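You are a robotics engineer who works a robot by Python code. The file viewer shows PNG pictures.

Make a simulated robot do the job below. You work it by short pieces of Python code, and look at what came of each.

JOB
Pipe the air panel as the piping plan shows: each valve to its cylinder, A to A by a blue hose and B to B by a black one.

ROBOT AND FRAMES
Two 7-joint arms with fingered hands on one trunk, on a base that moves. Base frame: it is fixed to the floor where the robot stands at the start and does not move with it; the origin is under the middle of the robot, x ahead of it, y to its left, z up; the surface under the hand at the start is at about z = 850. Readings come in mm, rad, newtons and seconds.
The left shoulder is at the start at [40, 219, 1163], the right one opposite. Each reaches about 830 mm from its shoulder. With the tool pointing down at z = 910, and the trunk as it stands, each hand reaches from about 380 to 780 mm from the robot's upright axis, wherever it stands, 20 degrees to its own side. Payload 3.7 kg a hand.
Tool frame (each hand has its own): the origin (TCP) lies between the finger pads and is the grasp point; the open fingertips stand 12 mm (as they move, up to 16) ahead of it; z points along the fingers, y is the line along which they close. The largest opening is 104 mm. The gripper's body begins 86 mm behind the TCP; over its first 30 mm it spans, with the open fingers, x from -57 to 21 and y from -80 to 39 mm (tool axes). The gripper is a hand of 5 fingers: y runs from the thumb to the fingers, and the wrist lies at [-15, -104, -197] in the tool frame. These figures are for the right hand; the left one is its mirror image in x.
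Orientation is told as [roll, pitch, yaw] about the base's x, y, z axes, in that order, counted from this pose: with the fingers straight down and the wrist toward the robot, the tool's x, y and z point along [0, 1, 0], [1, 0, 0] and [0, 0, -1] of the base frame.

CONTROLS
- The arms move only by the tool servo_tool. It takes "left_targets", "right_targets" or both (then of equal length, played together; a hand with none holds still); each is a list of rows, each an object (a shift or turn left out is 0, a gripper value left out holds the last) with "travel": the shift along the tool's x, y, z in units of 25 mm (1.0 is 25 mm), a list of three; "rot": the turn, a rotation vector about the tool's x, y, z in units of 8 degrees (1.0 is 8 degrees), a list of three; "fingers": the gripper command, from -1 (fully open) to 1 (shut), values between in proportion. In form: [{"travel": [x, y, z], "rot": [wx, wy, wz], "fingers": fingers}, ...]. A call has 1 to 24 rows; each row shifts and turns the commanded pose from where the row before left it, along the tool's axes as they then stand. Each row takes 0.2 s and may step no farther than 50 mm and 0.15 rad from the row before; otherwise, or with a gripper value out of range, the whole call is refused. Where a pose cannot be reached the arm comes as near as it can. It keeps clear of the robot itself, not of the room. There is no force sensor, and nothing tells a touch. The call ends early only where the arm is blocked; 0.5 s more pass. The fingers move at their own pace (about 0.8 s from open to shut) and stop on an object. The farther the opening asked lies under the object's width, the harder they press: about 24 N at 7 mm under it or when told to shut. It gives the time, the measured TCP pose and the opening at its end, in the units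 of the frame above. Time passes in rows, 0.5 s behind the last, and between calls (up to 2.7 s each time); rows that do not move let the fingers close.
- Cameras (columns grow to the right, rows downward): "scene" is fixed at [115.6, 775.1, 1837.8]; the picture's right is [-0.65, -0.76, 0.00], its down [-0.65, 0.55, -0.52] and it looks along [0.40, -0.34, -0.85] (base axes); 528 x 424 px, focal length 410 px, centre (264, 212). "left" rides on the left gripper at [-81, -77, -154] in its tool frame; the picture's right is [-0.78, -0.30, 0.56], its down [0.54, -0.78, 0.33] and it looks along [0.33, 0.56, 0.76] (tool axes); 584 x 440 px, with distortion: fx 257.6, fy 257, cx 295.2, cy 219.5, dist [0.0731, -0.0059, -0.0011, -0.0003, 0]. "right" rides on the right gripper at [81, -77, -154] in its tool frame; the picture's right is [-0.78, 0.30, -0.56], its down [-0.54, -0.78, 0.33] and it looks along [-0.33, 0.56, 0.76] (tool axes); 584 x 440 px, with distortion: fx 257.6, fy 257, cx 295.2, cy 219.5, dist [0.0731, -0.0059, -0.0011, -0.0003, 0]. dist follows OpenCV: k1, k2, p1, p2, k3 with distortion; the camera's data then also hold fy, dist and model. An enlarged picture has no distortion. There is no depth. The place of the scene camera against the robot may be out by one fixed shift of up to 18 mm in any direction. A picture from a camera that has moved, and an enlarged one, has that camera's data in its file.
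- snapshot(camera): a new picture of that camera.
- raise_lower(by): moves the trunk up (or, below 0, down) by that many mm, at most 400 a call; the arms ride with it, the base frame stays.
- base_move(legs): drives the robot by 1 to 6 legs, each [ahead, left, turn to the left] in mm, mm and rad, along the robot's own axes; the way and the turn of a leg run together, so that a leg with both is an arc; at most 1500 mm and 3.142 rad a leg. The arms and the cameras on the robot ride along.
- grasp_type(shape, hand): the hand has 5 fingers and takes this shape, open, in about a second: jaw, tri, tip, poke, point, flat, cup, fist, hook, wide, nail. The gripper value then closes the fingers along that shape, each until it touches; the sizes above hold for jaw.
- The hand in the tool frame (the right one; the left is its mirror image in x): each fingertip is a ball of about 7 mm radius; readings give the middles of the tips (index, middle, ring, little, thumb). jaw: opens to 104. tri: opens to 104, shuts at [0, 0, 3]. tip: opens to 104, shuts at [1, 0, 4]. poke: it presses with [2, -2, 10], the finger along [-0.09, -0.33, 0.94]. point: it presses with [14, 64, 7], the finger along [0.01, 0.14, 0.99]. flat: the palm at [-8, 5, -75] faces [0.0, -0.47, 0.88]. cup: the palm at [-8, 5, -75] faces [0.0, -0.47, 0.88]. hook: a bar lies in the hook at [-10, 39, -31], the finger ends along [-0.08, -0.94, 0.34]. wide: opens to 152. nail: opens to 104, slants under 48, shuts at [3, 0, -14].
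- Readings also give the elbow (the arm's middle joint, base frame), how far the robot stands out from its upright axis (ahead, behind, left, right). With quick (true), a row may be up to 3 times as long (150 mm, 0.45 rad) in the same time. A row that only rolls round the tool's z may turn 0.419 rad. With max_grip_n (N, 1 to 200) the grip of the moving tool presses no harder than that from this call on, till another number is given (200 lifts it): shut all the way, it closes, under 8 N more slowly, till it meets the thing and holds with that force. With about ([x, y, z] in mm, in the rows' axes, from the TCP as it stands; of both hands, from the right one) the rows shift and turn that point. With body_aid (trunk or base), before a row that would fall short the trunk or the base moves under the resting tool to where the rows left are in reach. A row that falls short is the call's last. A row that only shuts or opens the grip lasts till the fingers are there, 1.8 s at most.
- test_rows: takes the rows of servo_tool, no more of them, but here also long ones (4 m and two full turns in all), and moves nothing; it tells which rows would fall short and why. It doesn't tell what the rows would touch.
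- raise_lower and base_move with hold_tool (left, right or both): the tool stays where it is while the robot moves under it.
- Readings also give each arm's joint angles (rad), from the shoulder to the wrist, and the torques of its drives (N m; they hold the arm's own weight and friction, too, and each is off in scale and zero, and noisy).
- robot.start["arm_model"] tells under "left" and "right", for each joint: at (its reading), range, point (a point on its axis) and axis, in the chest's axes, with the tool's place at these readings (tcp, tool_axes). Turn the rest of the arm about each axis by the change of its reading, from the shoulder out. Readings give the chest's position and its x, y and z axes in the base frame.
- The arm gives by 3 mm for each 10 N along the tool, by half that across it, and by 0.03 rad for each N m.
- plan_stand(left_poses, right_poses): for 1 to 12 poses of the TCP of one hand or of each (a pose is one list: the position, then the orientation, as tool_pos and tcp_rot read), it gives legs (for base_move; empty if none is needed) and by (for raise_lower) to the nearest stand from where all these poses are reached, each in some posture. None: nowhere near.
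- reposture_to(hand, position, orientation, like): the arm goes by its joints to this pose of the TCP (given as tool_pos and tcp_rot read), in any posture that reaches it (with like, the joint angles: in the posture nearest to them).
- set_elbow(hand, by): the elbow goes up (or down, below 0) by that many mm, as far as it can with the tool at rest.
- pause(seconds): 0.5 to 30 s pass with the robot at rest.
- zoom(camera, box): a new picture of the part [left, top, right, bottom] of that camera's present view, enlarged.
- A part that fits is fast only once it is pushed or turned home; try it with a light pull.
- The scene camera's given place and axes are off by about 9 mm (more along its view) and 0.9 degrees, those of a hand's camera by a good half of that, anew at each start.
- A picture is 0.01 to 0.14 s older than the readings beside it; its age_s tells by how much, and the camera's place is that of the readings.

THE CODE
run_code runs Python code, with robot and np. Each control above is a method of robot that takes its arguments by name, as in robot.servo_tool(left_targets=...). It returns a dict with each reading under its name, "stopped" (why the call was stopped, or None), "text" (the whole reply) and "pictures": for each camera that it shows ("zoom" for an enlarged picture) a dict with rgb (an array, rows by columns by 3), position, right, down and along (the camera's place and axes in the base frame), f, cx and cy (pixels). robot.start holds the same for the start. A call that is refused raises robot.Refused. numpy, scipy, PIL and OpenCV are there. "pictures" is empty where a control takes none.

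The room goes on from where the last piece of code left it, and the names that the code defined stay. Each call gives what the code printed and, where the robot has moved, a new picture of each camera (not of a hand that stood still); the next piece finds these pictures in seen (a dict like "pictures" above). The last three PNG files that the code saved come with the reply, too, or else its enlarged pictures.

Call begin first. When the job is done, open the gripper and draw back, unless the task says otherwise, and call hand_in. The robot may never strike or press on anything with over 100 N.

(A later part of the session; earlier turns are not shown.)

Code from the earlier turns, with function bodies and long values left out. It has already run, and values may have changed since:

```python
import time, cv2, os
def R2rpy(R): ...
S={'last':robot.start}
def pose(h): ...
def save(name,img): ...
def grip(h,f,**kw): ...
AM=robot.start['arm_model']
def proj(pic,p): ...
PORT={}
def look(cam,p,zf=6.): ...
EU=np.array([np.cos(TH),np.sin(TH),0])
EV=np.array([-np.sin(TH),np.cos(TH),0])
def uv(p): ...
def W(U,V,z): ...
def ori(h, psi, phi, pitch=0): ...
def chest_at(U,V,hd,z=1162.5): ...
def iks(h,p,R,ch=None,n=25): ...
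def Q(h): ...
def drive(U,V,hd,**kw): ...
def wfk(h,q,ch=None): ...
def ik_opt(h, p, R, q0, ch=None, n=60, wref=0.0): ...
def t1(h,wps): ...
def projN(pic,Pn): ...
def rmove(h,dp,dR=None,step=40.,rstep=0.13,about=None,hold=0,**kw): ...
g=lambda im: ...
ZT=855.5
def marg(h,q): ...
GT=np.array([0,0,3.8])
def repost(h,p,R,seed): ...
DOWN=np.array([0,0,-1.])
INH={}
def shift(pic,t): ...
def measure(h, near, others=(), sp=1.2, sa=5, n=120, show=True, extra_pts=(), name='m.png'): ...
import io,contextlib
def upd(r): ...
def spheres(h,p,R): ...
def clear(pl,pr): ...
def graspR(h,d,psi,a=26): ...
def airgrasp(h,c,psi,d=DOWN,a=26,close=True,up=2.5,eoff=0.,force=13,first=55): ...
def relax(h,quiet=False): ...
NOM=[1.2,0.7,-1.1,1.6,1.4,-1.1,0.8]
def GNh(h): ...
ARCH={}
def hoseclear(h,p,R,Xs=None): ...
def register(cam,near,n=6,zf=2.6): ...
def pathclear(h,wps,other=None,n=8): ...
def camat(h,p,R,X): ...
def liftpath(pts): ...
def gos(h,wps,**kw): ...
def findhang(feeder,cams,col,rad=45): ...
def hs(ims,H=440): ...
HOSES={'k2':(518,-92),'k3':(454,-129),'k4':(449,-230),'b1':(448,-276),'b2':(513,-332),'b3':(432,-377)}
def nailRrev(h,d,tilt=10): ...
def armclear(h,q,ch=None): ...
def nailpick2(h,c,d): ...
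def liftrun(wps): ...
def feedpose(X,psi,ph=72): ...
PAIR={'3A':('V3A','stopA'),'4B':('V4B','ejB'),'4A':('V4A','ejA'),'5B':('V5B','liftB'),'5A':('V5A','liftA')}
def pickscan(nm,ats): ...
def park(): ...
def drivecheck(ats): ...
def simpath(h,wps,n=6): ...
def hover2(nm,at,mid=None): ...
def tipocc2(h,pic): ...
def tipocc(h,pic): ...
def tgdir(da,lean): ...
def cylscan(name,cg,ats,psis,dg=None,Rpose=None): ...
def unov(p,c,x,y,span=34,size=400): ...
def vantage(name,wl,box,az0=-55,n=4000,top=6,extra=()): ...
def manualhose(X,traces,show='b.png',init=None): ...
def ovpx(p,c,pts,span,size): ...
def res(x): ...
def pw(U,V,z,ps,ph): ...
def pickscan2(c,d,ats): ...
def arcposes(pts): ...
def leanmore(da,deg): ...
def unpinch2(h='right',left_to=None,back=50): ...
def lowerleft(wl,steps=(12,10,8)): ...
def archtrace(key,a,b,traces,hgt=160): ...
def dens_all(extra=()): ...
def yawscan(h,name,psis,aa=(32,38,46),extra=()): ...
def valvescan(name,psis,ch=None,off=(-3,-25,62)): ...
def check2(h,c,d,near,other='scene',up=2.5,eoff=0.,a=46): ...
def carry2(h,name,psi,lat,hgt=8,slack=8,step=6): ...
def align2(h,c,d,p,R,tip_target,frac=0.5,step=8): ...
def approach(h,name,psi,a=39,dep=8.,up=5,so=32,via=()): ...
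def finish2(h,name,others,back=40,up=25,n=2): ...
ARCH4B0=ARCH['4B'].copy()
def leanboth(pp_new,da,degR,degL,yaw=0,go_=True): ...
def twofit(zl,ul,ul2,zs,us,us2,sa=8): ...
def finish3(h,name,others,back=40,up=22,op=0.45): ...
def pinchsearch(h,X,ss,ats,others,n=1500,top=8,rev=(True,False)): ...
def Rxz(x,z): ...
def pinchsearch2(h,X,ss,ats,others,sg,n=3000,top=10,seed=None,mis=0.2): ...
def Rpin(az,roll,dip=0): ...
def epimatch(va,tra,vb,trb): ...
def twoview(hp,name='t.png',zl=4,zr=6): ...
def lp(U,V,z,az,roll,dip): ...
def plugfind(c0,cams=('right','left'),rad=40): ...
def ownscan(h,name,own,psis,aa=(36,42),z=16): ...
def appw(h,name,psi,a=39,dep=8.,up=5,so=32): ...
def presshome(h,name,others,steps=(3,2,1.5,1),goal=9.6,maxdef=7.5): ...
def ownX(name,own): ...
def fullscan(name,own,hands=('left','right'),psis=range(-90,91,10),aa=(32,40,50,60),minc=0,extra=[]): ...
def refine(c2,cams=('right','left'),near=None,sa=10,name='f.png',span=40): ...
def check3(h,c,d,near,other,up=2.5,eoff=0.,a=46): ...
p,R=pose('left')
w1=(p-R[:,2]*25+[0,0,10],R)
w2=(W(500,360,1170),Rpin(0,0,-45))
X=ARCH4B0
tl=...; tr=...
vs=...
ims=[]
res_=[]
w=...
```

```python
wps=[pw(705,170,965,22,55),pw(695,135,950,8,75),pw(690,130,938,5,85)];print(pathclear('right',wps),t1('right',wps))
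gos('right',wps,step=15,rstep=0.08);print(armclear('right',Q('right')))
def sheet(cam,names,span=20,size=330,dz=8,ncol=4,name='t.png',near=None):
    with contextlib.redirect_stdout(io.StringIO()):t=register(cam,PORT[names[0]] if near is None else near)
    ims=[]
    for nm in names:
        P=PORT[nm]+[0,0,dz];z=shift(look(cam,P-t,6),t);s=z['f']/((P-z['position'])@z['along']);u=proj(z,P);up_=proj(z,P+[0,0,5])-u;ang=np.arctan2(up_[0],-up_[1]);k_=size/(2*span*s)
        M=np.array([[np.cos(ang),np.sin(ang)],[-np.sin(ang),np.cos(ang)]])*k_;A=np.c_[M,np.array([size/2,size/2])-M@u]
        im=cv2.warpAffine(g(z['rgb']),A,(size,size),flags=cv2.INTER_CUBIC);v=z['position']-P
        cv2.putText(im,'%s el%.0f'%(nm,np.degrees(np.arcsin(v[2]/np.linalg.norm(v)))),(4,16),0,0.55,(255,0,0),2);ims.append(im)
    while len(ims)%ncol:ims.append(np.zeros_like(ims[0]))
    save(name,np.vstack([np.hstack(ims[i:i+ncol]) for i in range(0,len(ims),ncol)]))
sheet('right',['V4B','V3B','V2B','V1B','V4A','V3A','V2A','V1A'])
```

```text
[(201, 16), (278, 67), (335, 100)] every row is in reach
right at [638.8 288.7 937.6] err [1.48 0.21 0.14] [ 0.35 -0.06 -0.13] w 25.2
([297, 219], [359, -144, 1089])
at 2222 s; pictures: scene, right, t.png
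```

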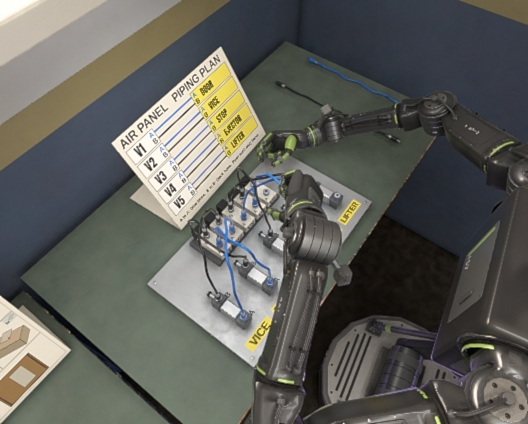

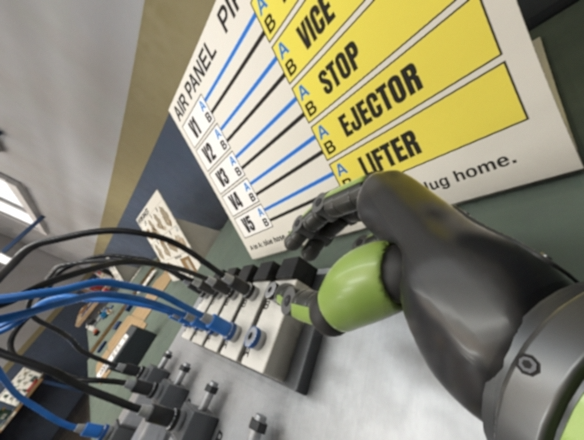

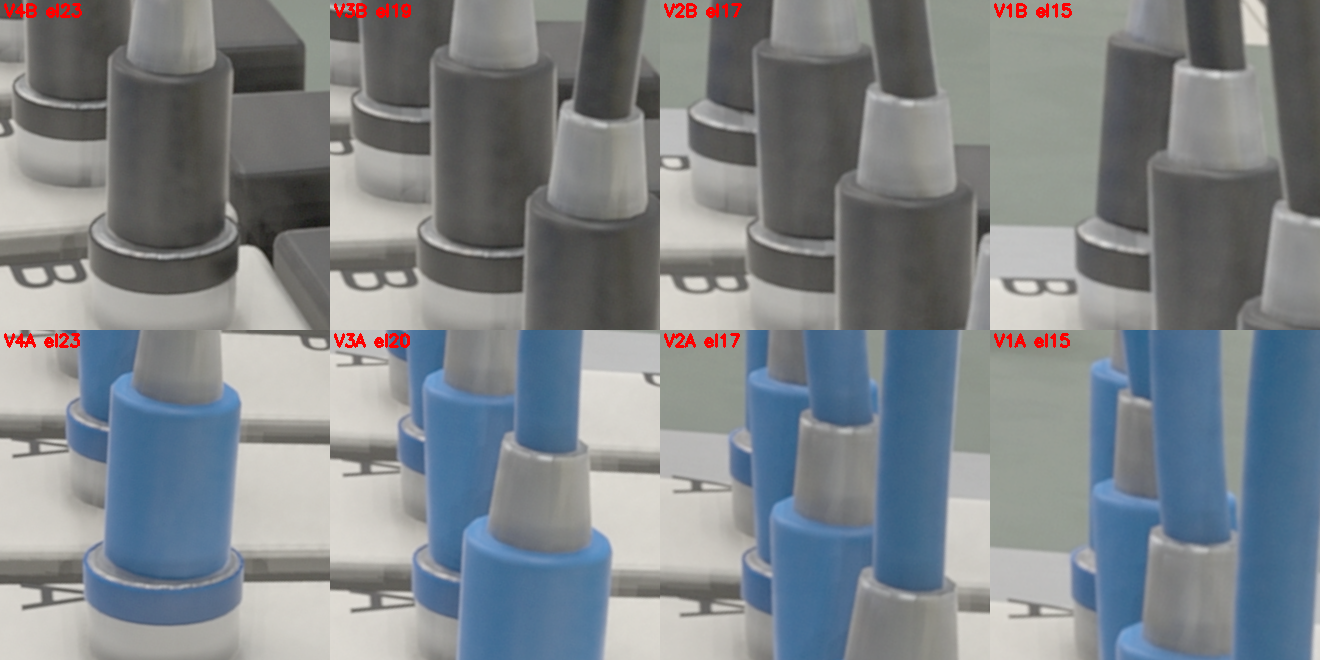

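```python
print(HOSES,PAIR,NOM)
w=pw(660,90,1060,5,65);print(pathclear('right',[w]));gos('right',[w],step=25)
r=upd(robot.raise_lower(by=50));print(S['last']['chest position'],r['stopped'])
park()
pickscan('b3',[(25,104,-50),(25,104,-55),(25,104,-60),(35,104,-55)])
drivecheck([(30,190,-15),(28,150,-30),(25,104,-55)])
```

```text
{'k2': (518, -92), 'k3': (454, -129), 'k4': (449, -230), 'b1': (448, -276), 'b2': (513, -332), 'b3': (432, -377)} {'3A': ('V3A', 'stopA'), '4B': ('V4B', 'ejB'), '4A': ('V4A', 'ejA'), '5B': ('V5B', 'liftB'), '5A': ('V5A', 'liftA')} [1.2, 0.7, -1.1, 1.6, 1.4, -1.1, 0.8]
[(294, 105)]
right at [ 621.2  244.2 1059.5] err [-0.77 -1.4  -0.77] [-0.01 -0.06  0.1 ] w 25.2
[-16.9, 249.5, 1229.4] None
[(262, 130), (175, 188)]
Traceback (most recent call last):
  File "code508", line 4, in <module>
    park()
    ~~~~^^
  File "code280", line 5, in park
    print(pathclear('right',wr));gos('right',wr,step=35,quiet=True);print(pathclear('left',wl));gos('left',wl,step=35,quiet=True);relax('left')
                                 ~~~^^^^^^^^^^^^^^^^^^^^^^^^^^^^^^^
  File "code186", line 3, in gos
    if 'every row' not in tx:raise RuntimeError(tx)
                             ^^^^^^^^^^^^^^^^^^^^^^
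RuntimeError: right hand would fall short: row 1, 2 (row 1: joint 3, 7 at its end (1 is at the shoulder); short by 51.0 mm and 0.07 rad; another posture of the arm reaches the last pose; with body_aid the robot looks for a place from which the
at 2225 s; pictures: scene, right, left
```

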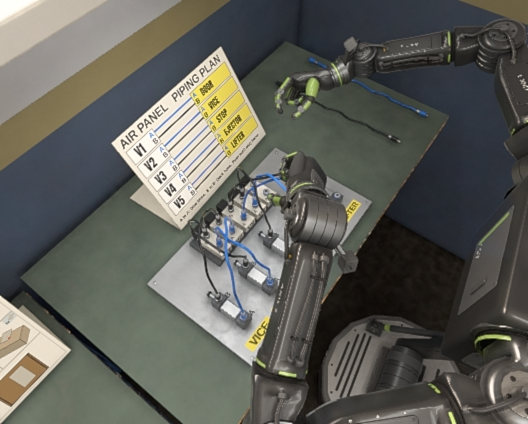

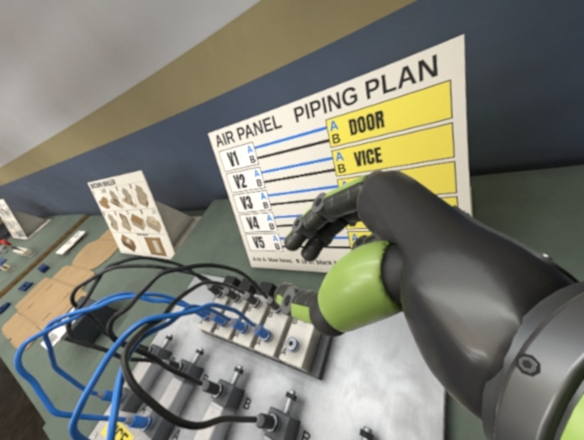

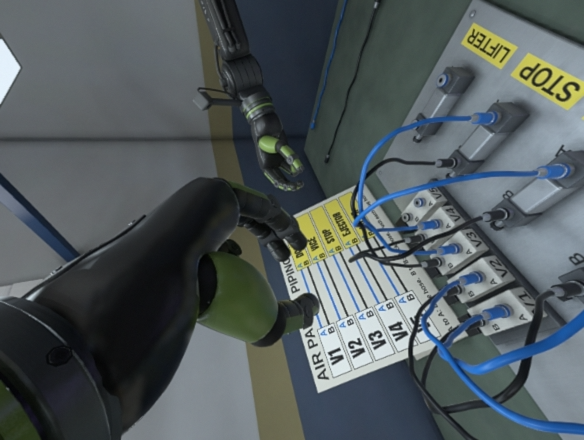

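```python
print(Q('right').round(2),AM['right']['range'],uv(pose('right')[0]))
for w in[pw(580,-60,1150,5,50),pw(560,-80,1180,0,45),pw(540,-100,1150,0,40)]:
    q,ok=ik_opt('right',*w,Q('right'));q2,ok2=ik_opt('right',*w,np.array(NOM))
    print(t1('right',[w])[:60],q.round(2),q2.round(2),ok2)
    P=np.array([uv(wfk('right',q+(q2-q)*t)[0]) for t in np.linspace(0,1,9)]);print(P.round().astype(int).tolist())
```

```text
[ 1.86  1.09 -2.16  1.46  0.04  0.47  2.84] [[-1.15192, 2.96706], [-0.40143, 2.56563], [-2.56563, 2.56563], [0.03491, 2.51327], [-2.86234, 2.86234], [-2.00713, 2.00713], [-3.00197, 3.00197]] [ 662.03   93.72 1109.2 ]
right hand would fall short: row 1 (row 1: joint 3, 7 at its [ 2.39  1.37 -2.52  1.42 -0.38  0.86  2.95] [ 0.46  1.25 -0.03  1.57  1.9  -1.19  0.41] True
[[597, -65, 1136], [651, -38, 1204], [696, -40, 1256], [729, -62, 1276], [746, -88, 1261], [742, -100, 1220], [711, -93, 1176], [655, -74, 1149], [580, -58, 1148]]
right hand would fall short: row 1 (row 1: joint 3, 7 at its [ 2.46  1.39 -2.52  1.34 -0.45  0.96  2.95] [ 0.89  1.6  -0.66  1.68  2.13 -0.96  0.41] True
[[598, -98, 1157], [638, -78, 1216], [672, -93, 1263], [696, -130, 1282], [707, -166, 1270], [701, -181, 1237], [674, -167, 1200], [627, -128, 1177], [560, -78, 1178]]
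right hand would fall short: row 1 (row 1: joint 3, 7 at its [ 0.    2.23 -0.48  1.74  0.18  0.62  2.59] [ 1.17  1.69 -1.02  1.74  2.12 -0.92  0.33] True
[[540, -98, 1148], [580, -133, 1188], [604, -179, 1214], [613, -222, 1218], [612, -247, 1202], [605, -245, 1174], [592, -213, 1149], [571, -160, 1138], [540, -98, 1148]]
at 2225 s; pictures: scene
```

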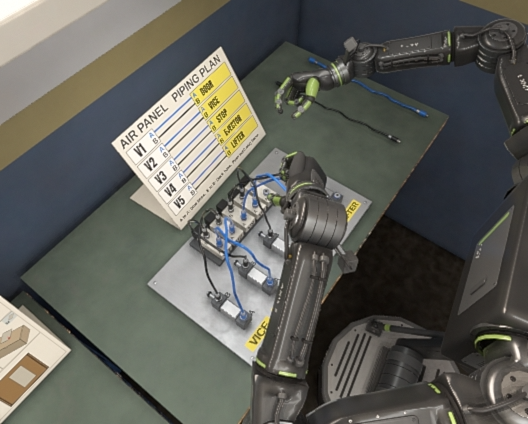

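```python
def jsim(h,q0,q1,n=9):
    o='left' if h=='right' else 'right'
    for t in np.linspace(0,1,n):
        q=q0+(q1-q0)*t;p,R,js=wfk(h,q);A,r=spheres(h,p,R)
        print(uv(p).round().astype(int).tolist(),'maxU %.0f minV %.0f minz %.0f maxz %.0f'%((A@EU+r).max(),min((A@EV-r).min(),js[3]@EV-80),(A[:,2]-r).min(),(A[:,2]+r).max()),'hoses',hoseclear(h,p,R).min(),armclear(h,q),'hands',clear((p,R),pose(o))[0] if h=='left' else clear(pose(o),(p,R))[0])
w=pw(560,40,1230,5,55);q2,ok=ik_opt('right',*w,np.array(NOM));print(q2.round(2),ok);jsim('right',Q('right'),q2)
```

```text
[ 0.85  1.27 -0.35  1.81  1.85 -1.08  0.82] True
[660, 91, 1110] maxU 720 minV -291 minz 1076 maxz 1287 hoses 131 ([376, 269], [313, -211, 1265]) hands 295
[692, 98, 1157] maxU 740 minV -294 minz 1121 maxz 1307 hoses 155 ([375, 256], [311, -214, 1248]) hands 286
[716, 86, 1191] maxU 756 minV -298 minz 1144 maxz 1325 hoses 183 ([375, 253], [307, -218, 1232]) hands 293
[729, 66, 1208] maxU 761 minV -302 minz 1162 maxz 1343 hoses 207 ([375, 259], [301, -222, 1218]) hands 302
[727, 47, 1213] maxU 754 minV -307 minz 1175 maxz 1360 hoses 221 ([376, 273], [293, -227, 1205]) hands 310
[709, 36, 1211] maxU 736 minV -312 minz 1176 maxz 1375 hoses 224 ([378, 293], [283, -232, 1195]) hands 312
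[674, 35, 1211] maxU 706 minV -318 minz 1179 maxz 1390 hoses 216 ([380, 319], [272, -238, 1187]) hands 306
[624, 39, 1216] maxU 668 minV -324 minz 1188 maxz 1407 hoses 201 ([381, 347], [260, -244, 1181]) hands 287
[560, 42, 1228] maxU 619 minV -330 minz 1204 maxz 1424 hoses 202 ([383, 378], [247, -250, 1177]) hands 261
at 2225 s; pictures: none, as the robot has not moved
```

```python
repost('right',*w,q2)
w=(W(450,360,1250),Rpin(10,0,-35));gos('left',[w],step=30)
park()
pickscan('b3',[(25,104,-50),(25,104,-55),(25,104,-60),(35,104,-55)])
drivecheck([(30,190,-15),(28,150,-30),(25,104,-55)])
```

```text
like True [ 0.85  1.27 -0.35  1.81  1.85 -1.08  0.82]
right q [-0.2   1.91  0.26  1.81  2.63 -0.62  0.33] err [ 0.39  0.47 -0.42] [ 0.2  -0.06  0.04] None
left at [ 355.7  454.7 1250. ] err [-1.17 -0.38  0.  ] [-0.45  0.31 -0.33] w 31.7
[(279, 203), (181, 212)]
[(181, 156), (218, 153)]
left relax [ 1.62  0.81 -0.82  1.58  1.69 -1.69  0.21] -> [ 1.96  0.93 -1.35  1.58  1.94 -1.44  0.15] aim [ 1.99  0.94 -1.4   1.58  1.96 -1.41  0.14] dz 61
  !! right hand out of reach, approached as far as the arm can: row 1
[-1.18  1.79  1.78  2.09  1.76 -1.01  1.33] [545.0, 290.0, 532.0, 593.0]
(25, 104, -50) [(0.19, 187, 1016), (0.11, 202, 1018), (0.41, 145, 1033), (0.51, 130, 1061), (0.56, 134, 1098), (0.56, 150, 1138), (0.48, 175, 1178), (0.15, 201, 1211)] [415, 18, 1079]
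(25, 104, -55) [(0.24, 188, 999), (0.15, 203, 1002), (0.46, 146, 1010), (0.59, 125, 1037), (0.68, 121, 1074), (0.71, 136, 1117), (0.66, 159, 1162), (0.32, 189, 1204)] [429, 20, 1064]
(25, 104, -60) [(0.34, 181, 984), (0.43, 163, 987), (0.53, 145, 995), (0.69, 120, 1023), (0.8, 116, 1062), (0.85, 129, 1106), (0.77, 152, 1153), (0.42, 182, 1197), (0.1, 209, 1235)] [448, 18, 1062]
(35, 104, -55) [(0.27, 174, 996), (0.36, 157, 999), (0.49, 134, 1013), (0.61, 117, 1043), (0.69, 121, 1083), (0.71, 136, 1128), (0.58, 164, 1173), (0.24, 192, 1214)] [444, 18, 1072]
(30, 190, -15) [('left', [540.0, 259.0, 1273.0], 'minV', 218, 'arm', 223, 'hand', 168), ('right', [395.0, -117.0, 1293.0], 'minV', -429, 'arm', 499, 'hand', 397)]
(28, 150, -30) [('left', [538.0, 85.0, 1273.0], 'minV', 37, 'arm', 157, 'hand', 207), ('right', [301.0, -241.0, 1293.0], 'minV', -445, 'arm', 560, 'hand', 526)]
(25, 104, -55) [('left', [460.0, -170.0, 1273.0], 'minV', -225, 'arm', 157, 'hand', 398), ('right', [108.0, -365.0, 1293.0], 'minV', -448, 'arm', 631, 'hand', 713)]
at 2242 s; pictures: scene, right, left
```

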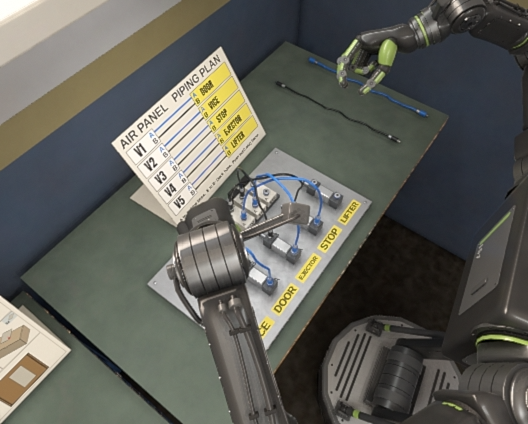

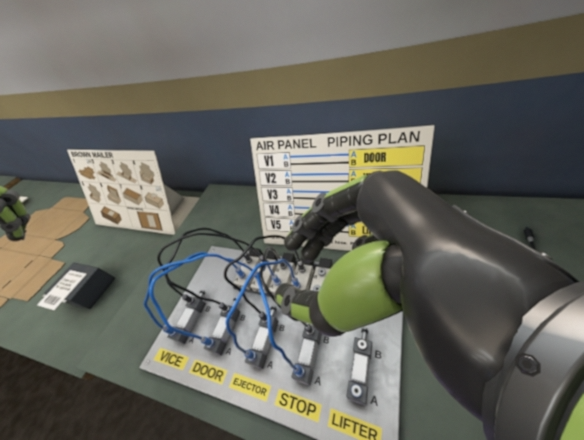

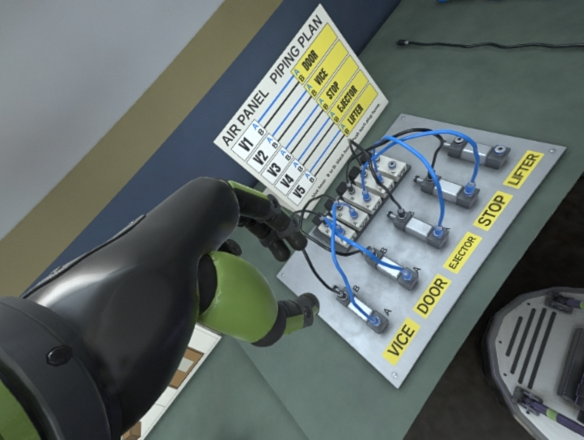

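```python
print(uv(np.array(S['last']['right_elbow'])),uv(pose('right')[0]))
w=pose('right')
sol=[t for t in iks('right',*w,n=40) if t[1][5]<0]
sol.sort(key=lambda t:t[2][2])
for m,q,e in sol[::2]:print(round(m,2),q.round(2),e.round())
```

```text
[ 234.76 -251.21 1270.6 ] [ 498.89  118.73 1289.8 ]
0.42 [ 1.13  1.05 -0.3   2.09  1.52 -1.45  1.36] [ 309. -208. 1178.]
0.42 [ 1.17  1.1  -0.38  2.09  1.56 -1.38  1.36] [ 299. -218. 1190.]
0.42 [ 1.44  1.26 -0.75  2.09  1.66 -1.18  1.36] [ 267. -242. 1231.]
0.42 [ 1.63  1.31 -0.99  2.09  1.7  -1.1   1.35] [ 255. -248. 1248.]
0.05 [-1.1   1.8   1.69  2.09  1.77 -0.99  1.33] [ 238. -253. 1274.]
0.42 [-0.54  1.82  1.06  2.09  1.87 -0.85  1.28] [ 216. -255. 1308.]
0.42 [-0.19  1.92  0.63  2.09  1.99 -0.71  1.21] [ 196. -250. 1344.]
0.42 [ 0.01  2.08  0.32  2.09  2.23 -0.55  1.04] [ 172. -233. 1391.]
0.06 [ 2.85 -0.34  2.38  2.09 -1.57 -1.36 -0.87] [ 199.  144. 1518.]
0.07 [ 2.86 -0.33  2.39  2.09 -1.57 -1.35 -0.87] [ 197.  140. 1520.]
at 2242 s; pictures: none, as the robot has not moved
```

```python
q2=sol[0][1];jsim('right',Q('right'),q2)
r=upd(robot.reposture_to(hand='right',position=[float(x) for x in w[0]],orientation=[float(x) for x in R2rpy(w[1])],like=[float(x) for x in q2]));print(Q('right').round(2),r['stopped'],uv(np.array(S['last']['right_elbow'])),S['last']['stands out'])
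```

```text
[498, 116, 1292] maxU 552 minV -334 minz 1271 maxz 1494 hoses 218 ([385, 381], [239, -254, 1269]) hands 363
[504, 66, 1294] maxU 550 minV -345 minz 1276 maxz 1498 hoses 243 ([385, 409], [207, -265, 1268]) hands 412
[505, 22, 1293] maxU 545 minV -354 minz 1274 maxz 1496 hoses 270 ([385, 431], [183, -274, 1252]) hands 456
[504, -7, 1286] maxU 541 minV -357 minz 1265 maxz 1489 hoses 286 ([385, 444], [171, -277, 1226]) hands 486
[504, -17, 1277] maxU 540 minV -354 minz 1253 maxz 1478 hoses 287 ([385, 445], [175, -274, 1196]) hands 497
[506, -5, 1270] maxU 545 minV -345 minz 1243 maxz 1470 hoses 273 ([385, 434], [195, -265, 1170]) hands 486
[509, 26, 1269] maxU 553 minV -330 minz 1242 maxz 1468 hoses 250 ([385, 415], [228, -250, 1155]) hands 456
[507, 70, 1277] maxU 557 minV -311 minz 1251 maxz 1477 hoses 227 ([377, 392], [268, -231, 1157]) hands 411
[499, 119, 1290] maxU 553 minV -288 minz 1269 maxz 1492 hoses 215 ([366, 372], [309, -208, 1178]) hands 361
[ 1.36  1.23 -0.63  2.08  1.65 -1.24  1.35] None [ 271.73 -234.51 1215.9 ] [544.0, 296.0, 530.0, 590.0]
at 2247 s; pictures: scene
```

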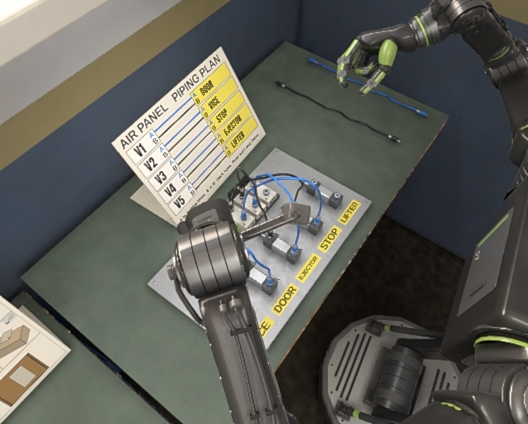

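```python
upd(robot.set_elbow(hand='right',by=float(1135-S['last']['right_elbow'][2])));print(Q('right').round(2),S['last']['stands out'],uv(np.array(S['last']['right_elbow'])))
drivecheck([(30,190,-15),(30,170,-27),(28,140,-40),(25,104,-55)])
z=look('scene',W(432,-377,855),4);save('t.png',g(z['rgb']));print(proj(z,W(432,-377,855.5)))
```

```text
[ 1.07  0.78 -0.05  2.08  1.39 -1.74  1.33] [545.0, 294.0, 532.0, 519.0] [ 349.42 -151.12 1134.1 ]
(30, 190, -15) [('left', [539.0, 259.0, 1273.0], 'minV', 218, 'arm', 221, 'hand', 168), ('right', [395.0, -116.0, 1291.0], 'minV', -382, 'arm', 493, 'hand', 396)]
(30, 170, -27) [('left', [542.0, 132.0, 1273.0], 'minV', 85, 'arm', 161, 'hand', 182), ('right', [323.0, -205.0, 1291.0], 'minV', -417, 'arm', 540, 'hand', 489)]
(28, 140, -40) [('left', [518.0, -13.0, 1273.0], 'minV', -64, 'arm', 170, 'hand', 273), ('right', [229.0, -292.0, 1291.0], 'minV', -438, 'arm', 586, 'hand', 596)]
(25, 104, -55) [('left', [459.0, -170.0, 1273.0], 'minV', -225, 'arm', 155, 'hand', 398), ('right', [108.0, -365.0, 1291.0], 'minV', -448, 'arm', 629, 'hand', 713)]
[265.87 213.  ]
at 2248 s; pictures: scene, t.png
```

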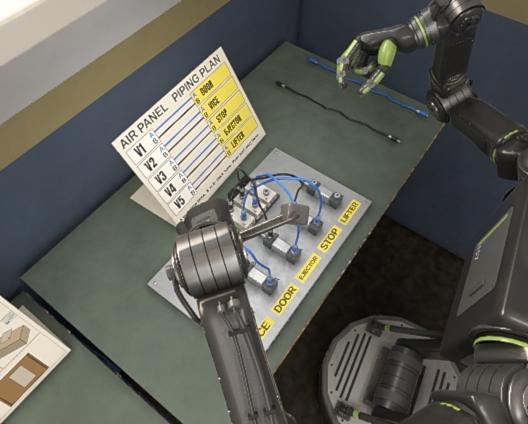

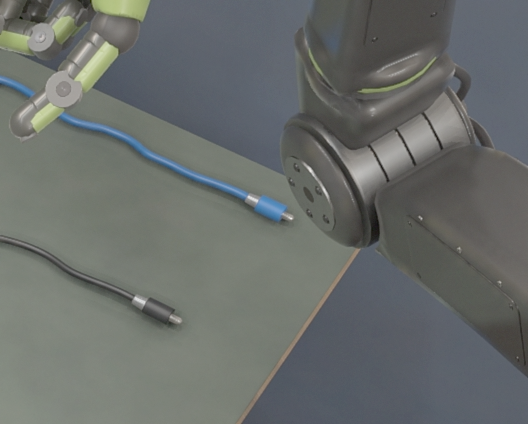

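```python
Rn=nailRrev('left',W(-1,0,0));A,r=spheres('left',W(432,-377,ZT)-Rn@GNh('left'),Rn);print('minV',(A@EV-r).min())
c,d=hover2('b3',(25,104,-55),mid=(30,170,-27))
```

```text
minV -431.00000000000006
base [ 30.54 169.95] -26.9 None
base [ 27.26 106.89] -54.9 None
every row is in reach [(193, 395), (189, 425)]
[ 444. -361. 1151.] [ 1.81  0.44 -1.57  1.29  1.48 -1.14  0.46] ([193, 234], [490, 29, 1299])
[ 438. -376.  902.] [ 1.43  0.35 -1.79  1.23  1.05 -0.73  0.5 ] ([159, 189], [475, 1, 1187])
[ 432.92 -381.73  855.5 ] [-1.    0.02  0.  ] [0.52]
at 2264 s; pictures: scene, right, left, o.png
```

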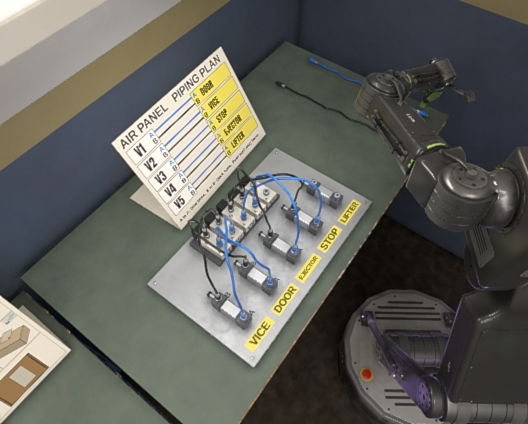

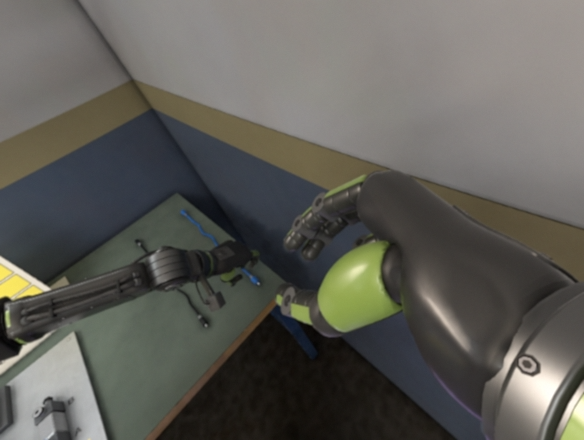

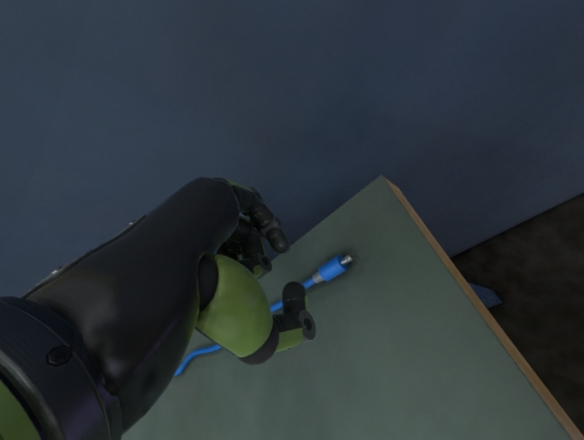

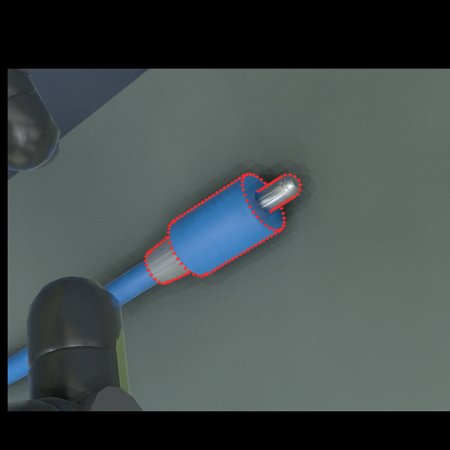

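```python
nailpick2('left',c,d)
U_,V_=432,-380
wps=liftpath([(U_+10,V_,1000,-82,12),(U_,V_+3,1130,-62,32),(U_,V_+6,1220,-45,50),(U_,V_+12,1320,-32,62),(U_+20,V_+70,1420,-22,72)])
print(t1('left',wps),simpath('left',wps))
```

```text
left at [ 514.2 -271.5  870.5] err [0.36 1.36 0.99] [-0.4  -0.06 -0.22] w 23.6
[ 432.95 -382.96  855.5 ] [-1.    0.02  0.  ] [0.45] ([158, 188], [465, -6, 1168])
above [-0.17 -0.13 -6.33] 861.4 [0.53]
down at 858.2
w 9.5
w 8.1 [-2.7, 9.9, -12.5] [-2.3, -14.8, -14.9]
every row is in reach [(0.74, 154, 418, [495, 24, 1213]), (0.88, 153, 399, [514, 61, 1257]), (0.97, 152, 401, [526, 96, 1278]), (0.87, 155, 412, [523, 107, 1308]), (0.76, 169, 414, [525, 149, 1333])]
at 2271 s; pictures: scene, left, t.png
```

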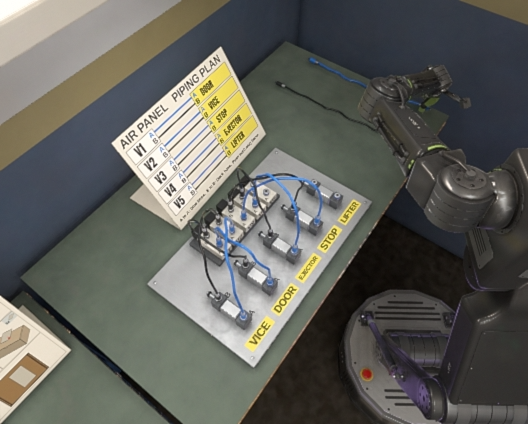

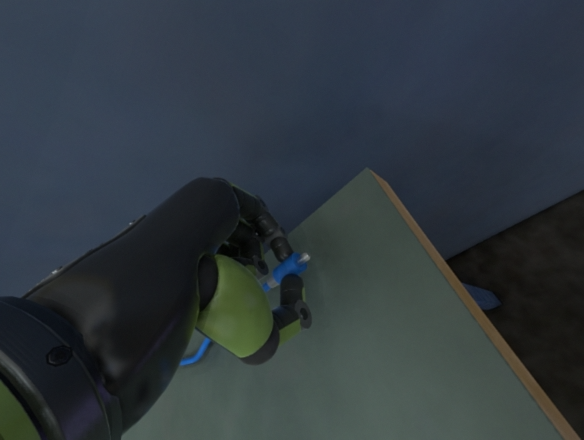

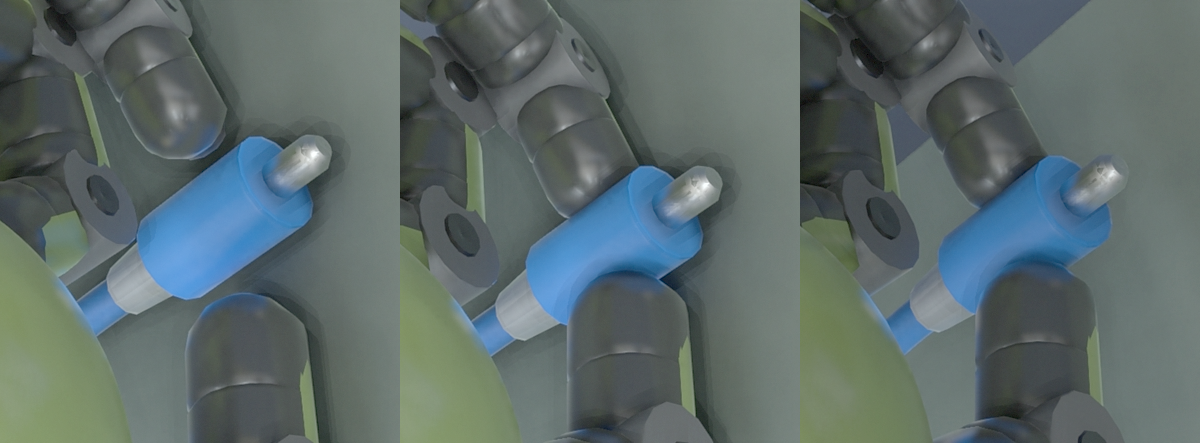

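```python
liftrun(wps)
```

```text
[ 441. -379. 1000.] 8.1 [ 1.5   0.46 -1.58  1.19  1.54 -0.83  0.33] ([154, 179], [495, 26, 1212])
[ 430. -377. 1131.] 8.0 [ 1.69  0.58 -1.54  1.36  1.59 -0.86  0.86] ([153, 176], [514, 62, 1256])
[ 433. -373. 1219.] 8.0 [ 1.77  0.69 -1.52  1.55  1.41 -0.76  1.47] ([153, 170], [526, 97, 1280])
[ 433. -369. 1320.] 7.6 [ 1.86  0.7  -1.44  1.65  1.16 -0.86  1.96] ([172, 192], [522, 105, 1310])
[ 450. -310. 1420.] 7.6 [ 2.01  0.81 -1.36  1.76  1.1  -1.    2.2 ] ([179, 199], [523, 150, 1336])
at 2280 s; pictures: scene, left, t.png
```

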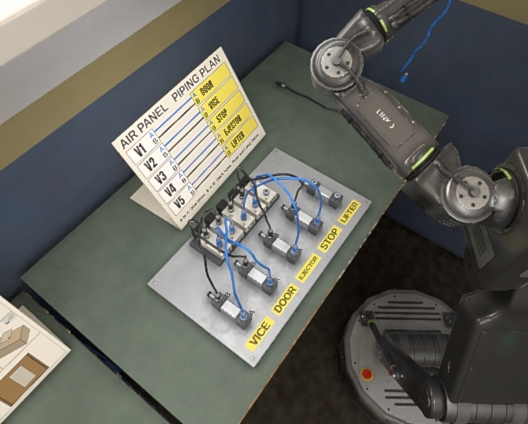

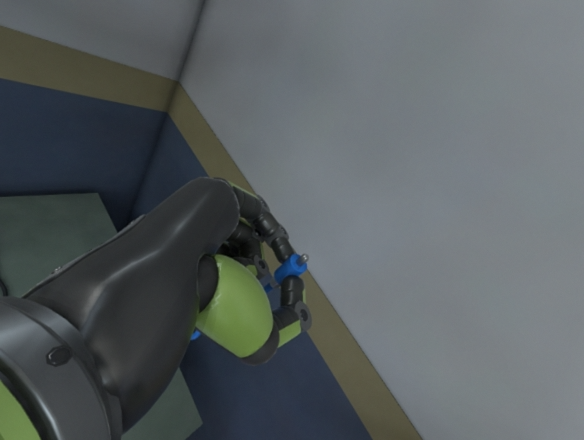

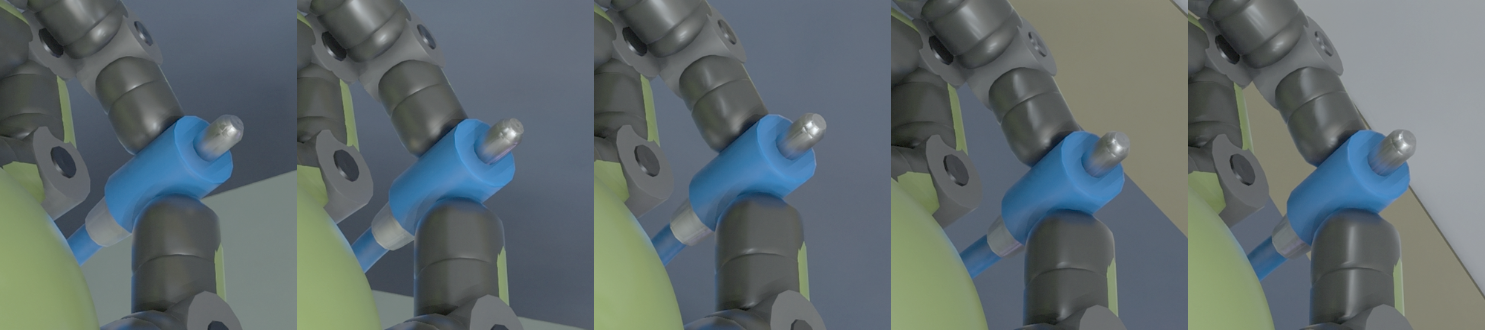

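```python
drivecheck([(28,130,-38),(28,150,-22)])
drive(28,150,-22);print(uv(pose('left')[0]),S['last']['left_grip_width'])
cz=S['last']['chest position'][2]
for at in[(12,170,5),(20,150,3),(15,150,8)]:
    print(at);valvescan('V5A',(10,20,30),chest_at(*at,cz))
    for psi in (30,45):
        w=feedpose(PORT['V5A']+W(0,-25,62),psi);q,ok=ik_opt('left',*w,Q('left'),chest_at(*at,cz));print('  feed',psi,ok,round(marg('left',q),2),armclear('left',q,chest_at(*at,cz)))
```

```text
(28, 130, -38) [('left', [548.0, -142.0, 1422.0], 'minV', -158, 'arm', 193, 'hand', 362), ('right', [244.0, -294.0, 1291.0], 'minV', -450, 'arm', 588, 'hand', 592)]
(28, 150, -22) [('left', [603.0, 32.0, 1422.0], 'minV', 16, 'arm', 190, 'hand', 303), ('right', [353.0, -198.0, 1291.0], 'minV', -433, 'arm', 539, 'hand', 474)]
base [ 26.64 147.95] -22.0 None
[ 607.24   30.16 1419.7 ] 7.6
(12, 170, 5)
10 [(54, 0, 0.92, 138, 1093), (34, 0, 0.82, 94, 1087), (27, 10, 0.82, 89, 1089)]
20 [(54, 0, 0.85, 152, 1097), (33, 0, 0.76, 109, 1090), (33, 0, 0.76, 105, 1092)]
30 [(54, 0, 0.74, 164, 1104), (33, 0, 0.67, 125, 1101), (33, 0, 0.67, 120, 1101)]
  feed 30 True 0.69 ([220, 232], [323, 489, 1309])
  feed 45 True 0.59 ([210, 222], [333, 457, 1309])
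(20, 150, 3)
10 [(54, 0, 0.86, 138, 1100), (34, 0, 0.74, 94, 1087), (27, 10, 0.74, 89, 1089)]
20 [(54, 0, 0.78, 152, 1096), (33, 0, 0.69, 109, 1097), (33, 0, 0.69, 105, 1098)]
30 [(54, 0, 0.68, 164, 1109), (33, 0, 0.59, 125, 1102), (33, 0, 0.59, 120, 1102)]
  feed 30 True 0.79 ([203, 215], [335, 487, 1297])
  feed 45 True 0.68 ([201, 213], [343, 459, 1305])
(15, 150, 8)
10 [(54, 0, 0.97, 138, 1093), (34, 0, 0.87, 94, 1086), (27, 10, 0.86, 89, 1088)]
20 [(54, 0, 0.91, 152, 1095), (33, 0, 0.82, 109, 1089), (33, 0, 0.81, 105, 1090)]
30 [(54, 0, 0.81, 164, 1098), (33, 0, 0.73, 125, 1096), (33, 0, 0.74, 120, 1096)]
  feed 30 True 0.68 ([226, 238], [311, 480, 1309])
  feed 45 True 0.59 ([225, 237], [318, 453, 1316])
at 2285 s; pictures: scene, right, left
```

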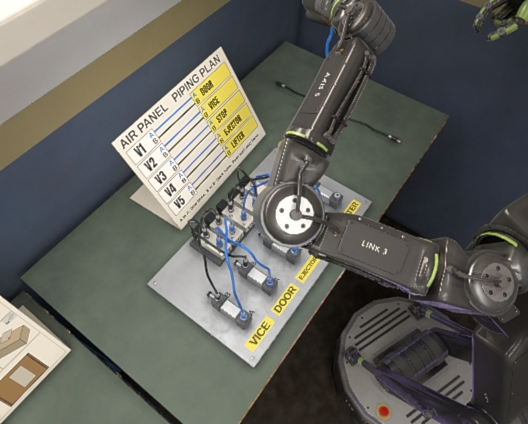

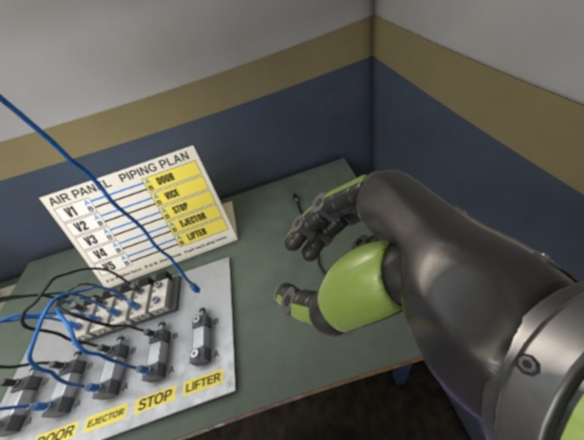

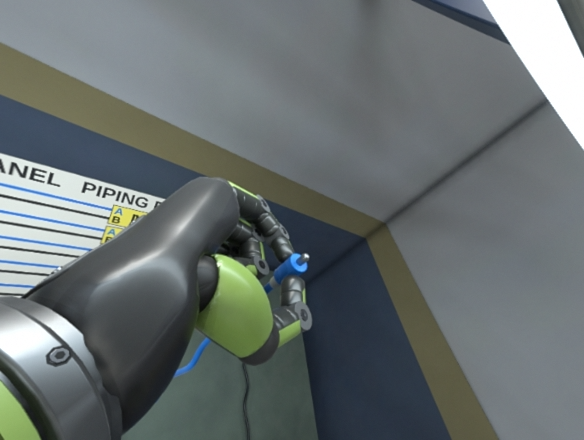

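```python
w=feedpose(W(635,110,985),18);print(t1('left',[w]),simpath('left',[w]));gos('left',[w],step=18,rstep=0.07)
drive(20,160,-8,hold_tool='left');print(Q('left').round(2),uv(pose('left')[0]),S['last']['left_grip_width'])
w=feedpose(W(638,140,985),35);print(t1('left',[w]),simpath('left',[w]));gos('left',[w],step=18,rstep=0.07)
drive(14,170,5,hold_tool='left');print(Q('left').round(2),uv(pose('left')[0]),S['last']['left_grip_width'],clear(pose('left'),pose('right')),armclear('left',Q('left')))
```

```text
every row is in reach [(0.75, 187, 437, [408, 487, 1327])]
left at [ 603.   236.2 1423.4] err [-0.28  0.66 -0.59] [-0.28 -0.17  0.15] w 8.8
base [ 21.58 159.53] -8.2 None
[ 1.97  0.55 -1.37  1.5   1.11 -0.9   2.12] [ 640.55   86.39 1422.8 ] 8.2
every row is in reach [(0.58, 224, 366, [361, 477, 1360])]
left at [ 602.   271.3 1421.6] err [ 1.23 -0.78  1.21] [-0.02 -0.11  0.25] w 8.1
base [ 11.56 166.23] 4.8 None
[ 2.    0.21 -1.41  1.32  0.92 -1.    2.35] [ 648.6   124.15 1421.9 ] 8.1 (183, (np.int64(6), np.int64(1))) ([267, 279], [315, 458, 1367])
at 2297 s; pictures: scene, right, left
```

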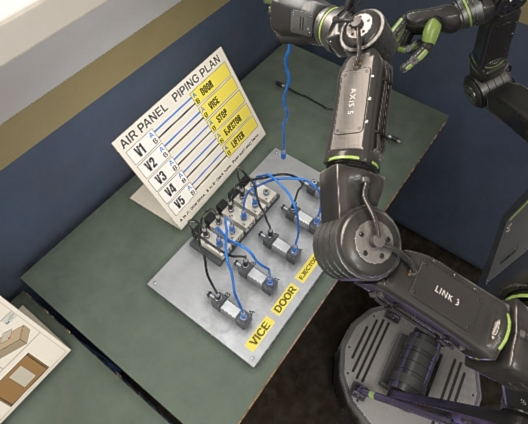

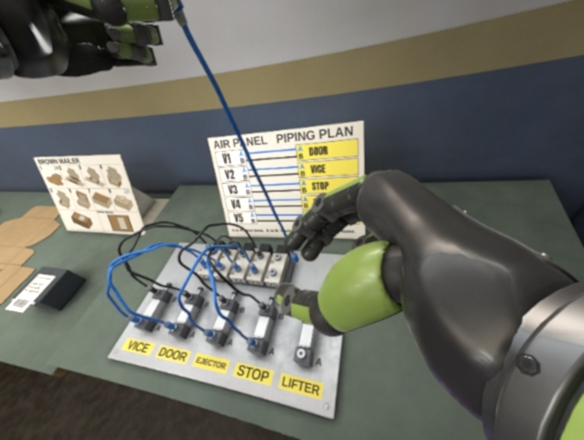

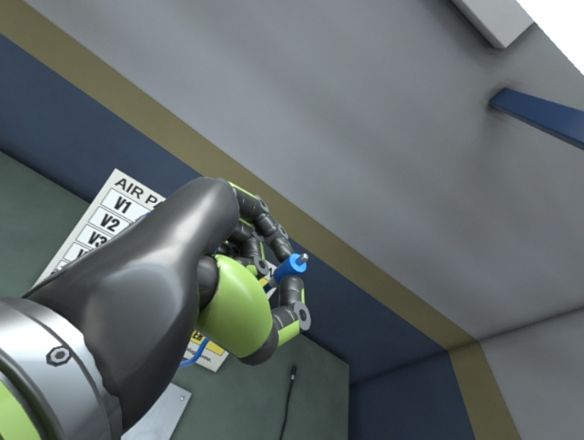

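```python
X=PORT['V5A']+W(-3,-28,62);w=feedpose(X,42);print(t1('left',[w]),simpath('left',[w]));gos('left',[w],step=15,rstep=0.07)
upd(robot.set_elbow(hand='left',by=float(1260-S['last']['left_elbow'][2])));print(Q('left').round(2),armclear('left',Q('left')),S['last']['left_grip_width'])
Rg=graspR('right',DOWN,20,46);wps=[(W(560,30,1120),ori('right',12,48)),(X+W(25,-85,12)-Rg@GT,Rg)];print(t1('right',wps),pathclear('right',wps),simpath('right',wps))
gos('right',wps,step=30);relax('right');grip('right',0.35,max_grip_n=8);upd(robot.pause(seconds=1.5))
c,d=findhang('left',['right','scene'],'blue')
```

```text
every row is in reach [(0.54, 266, 269, [310, 480, 1365])]
left at [ 596.2  311.  1411.2] err [-0.14 -0.31 -0.23] [0.11 0.16 0.31] w 8.1
[ 1.63  0.09 -0.82  1.4   0.47 -1.38  2.07] ([164, 176], [350, 429, 1261]) 8.1
every row is in reach [(203, 164), (219, 130)] [(0.34, 338, 204, [279, -214, 1050]), (0.61, 241, 244, [332, -125, 1059])]
right at [624.9 242.9 987.3] err [ 0.24 -0.07  0.49] [-0.04  0.04 -0.03] w 25.3
right relax [ 0.91  0.34 -0.34  1.    1.29 -1.23  0.06] -> [ 1.03  0.51 -0.78  0.99  1.67 -1.01  0.08] aim [ 1.05  0.52 -0.83  0.99  1.7  -0.99  0.08] dz 40
[645.16 170.32 977.57] [ 0.01 -0.02 -1.  ] [0.51, 0.38] [0.1 0.1] offset [  -7.    6. -434.]
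at 2307 s; pictures: scene, right, left, f.png
```

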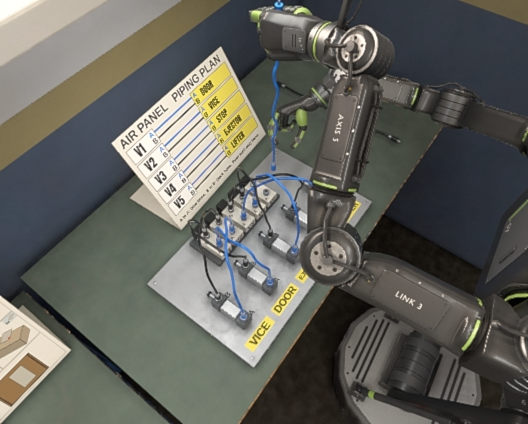

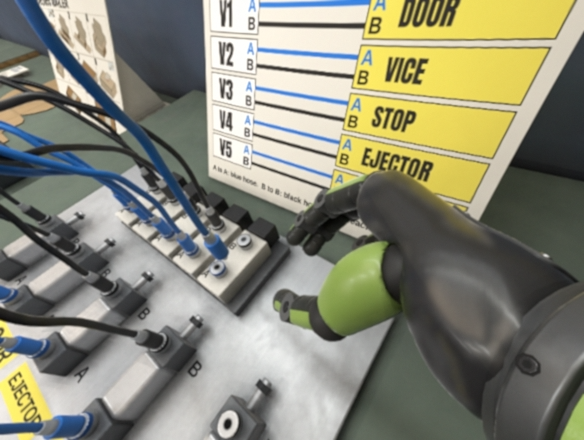

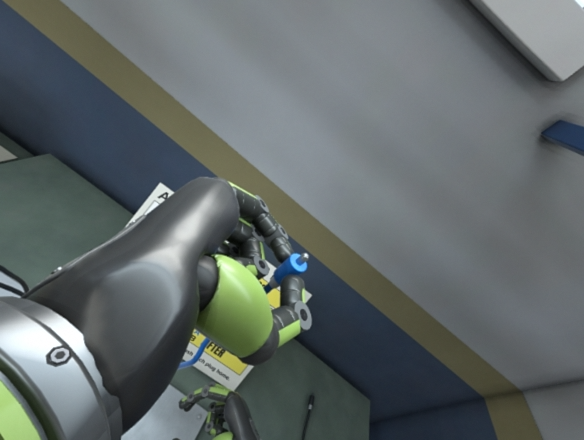

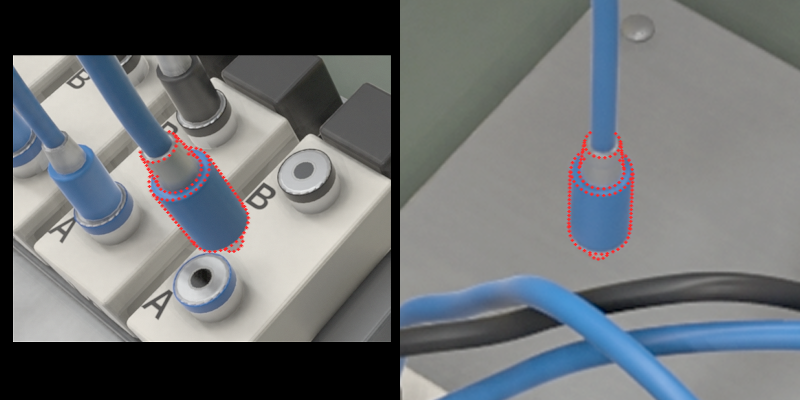

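```python
h='right';name='V5A'
_=airgrasp(h,c,20,DOWN,a=46,up=2.5,first=38,close=False)
c,d,off=check2(h,c,d,PORT[name])
if np.linalg.norm(off)>1.2:
    rmove(h,off,step=4);c,d,off=check2(h,c,d,PORT[name])
```

```text
right at [611.1 282.2 980.5] err [-0.43 -1.29 -0.29] [-0.09 -0.2  -0.43] w 34.0
[645.52 173.91 975.25] [ 0.01 -0.04 -1.  ] [0.51]
[645.51 171.94 975.26] [ 0.01 -0.03 -1.  ] [0.52]
off e,y,d [1.  0.6 1.4] [0.51]
off e,y,d [-0.2 -1.4 -2.9] [0.5, 0.4] reg [ 0.2  0.2 -0.5]
off e,y,d [-0.5 -0.2 -0.3] [0.5, 0.4] reg [-0.1  0.4 -1.2]
at 2310 s; pictures: scene, right, o.png, c.png
```

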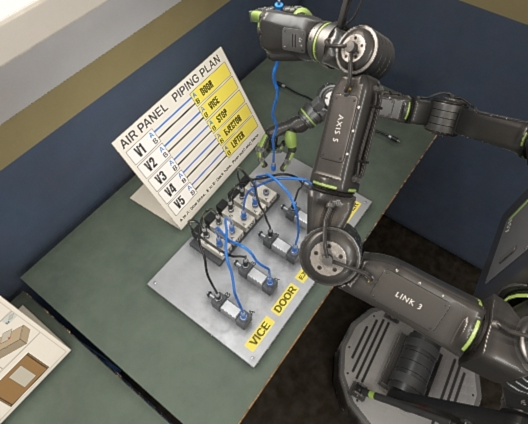

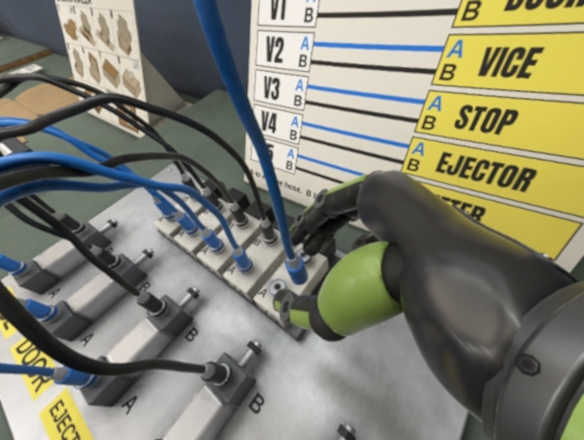

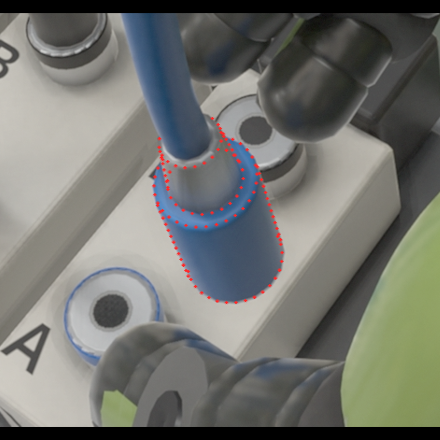

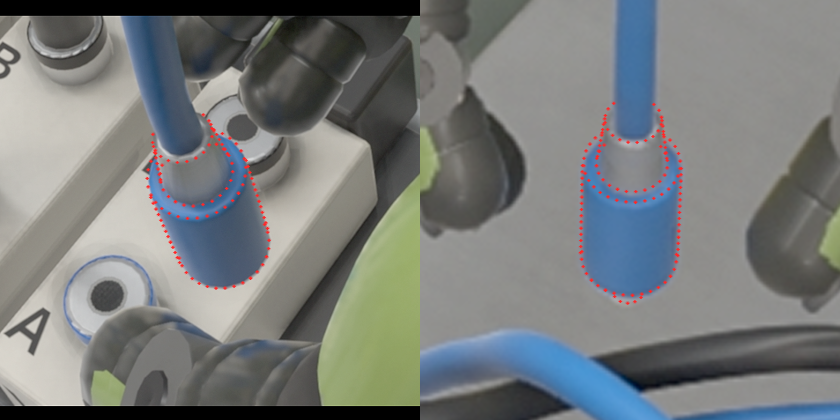

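```python
grip(h,1.0,max_grip_n=7.5);upd(robot.pause(seconds=1.5));grip(h,1.0,max_grip_n=10);print(S['last']['right_fingertips'])
c,d,p,R=measure(h,PORT[name],['scene'],sp=2,sa=7,name='c.png')
a_=np.degrees(np.arcsin(abs(INH[h][1][0])));print('a',a_)
if S['last']['right_grip_width']>5 and 38<a_<58:
    carry2(h,name,20,(-4,25),hgt=9,slack=9);c,d,p,R=measure(h,PORT[name],['scene'])
```

```text
[[8.8, 8.5, 4.3], [-8.3, 8.9, 3.4], [-25.3, -5.2, -65.7], [-37.7, -6.3, -69.1], [0.0, -13.0, 2.2]]
 reg right [-0.01  0.32 -1.18] ['v5A', 'v4A', 'v4B', 'pstopB', 'v3A', 'pejB'] res 0.5
right in hand [-2.32 -1.25  5.37] [-0.64 -0.05  0.77] [0.51, 0.37] w 7.0 | tip-port [  0.92 -35.    46.4 ] tilt [-4.9  5. ]
a 39.692952551746224
[ 31  41  57  59  75  50  44  75  85 107  50  82]
left [ 649.  190. 1363.] err [-0.6 -1.1  0.6] [0. 0. 0.] w 8.1 [ 1.49  0.19 -0.82  1.57  0.43 -1.37  2.1 ]
right [644. 204. 945.] err [-1.7  1.3  1. ] [ 0.1 -0.   0.3] w 6.8 [ 1.01  0.39 -0.99  1.13  1.38 -0.77  0.37]
 reg right [ 0.54 -0.66 -0.94] ['v5A', 'v4A', 'v4B', 'v3A', 'v3B', 'pejB'] res 0.3
right in hand [-2.48 -0.88  5.61] [-0.57 -0.06  0.82] [0.5, 0.24] w 6.8 | tip-port [ 1.   -0.5   7.46] tilt [-2.4  4. ]
at 2317 s; pictures: scene, right, left, c.png, m.png
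```

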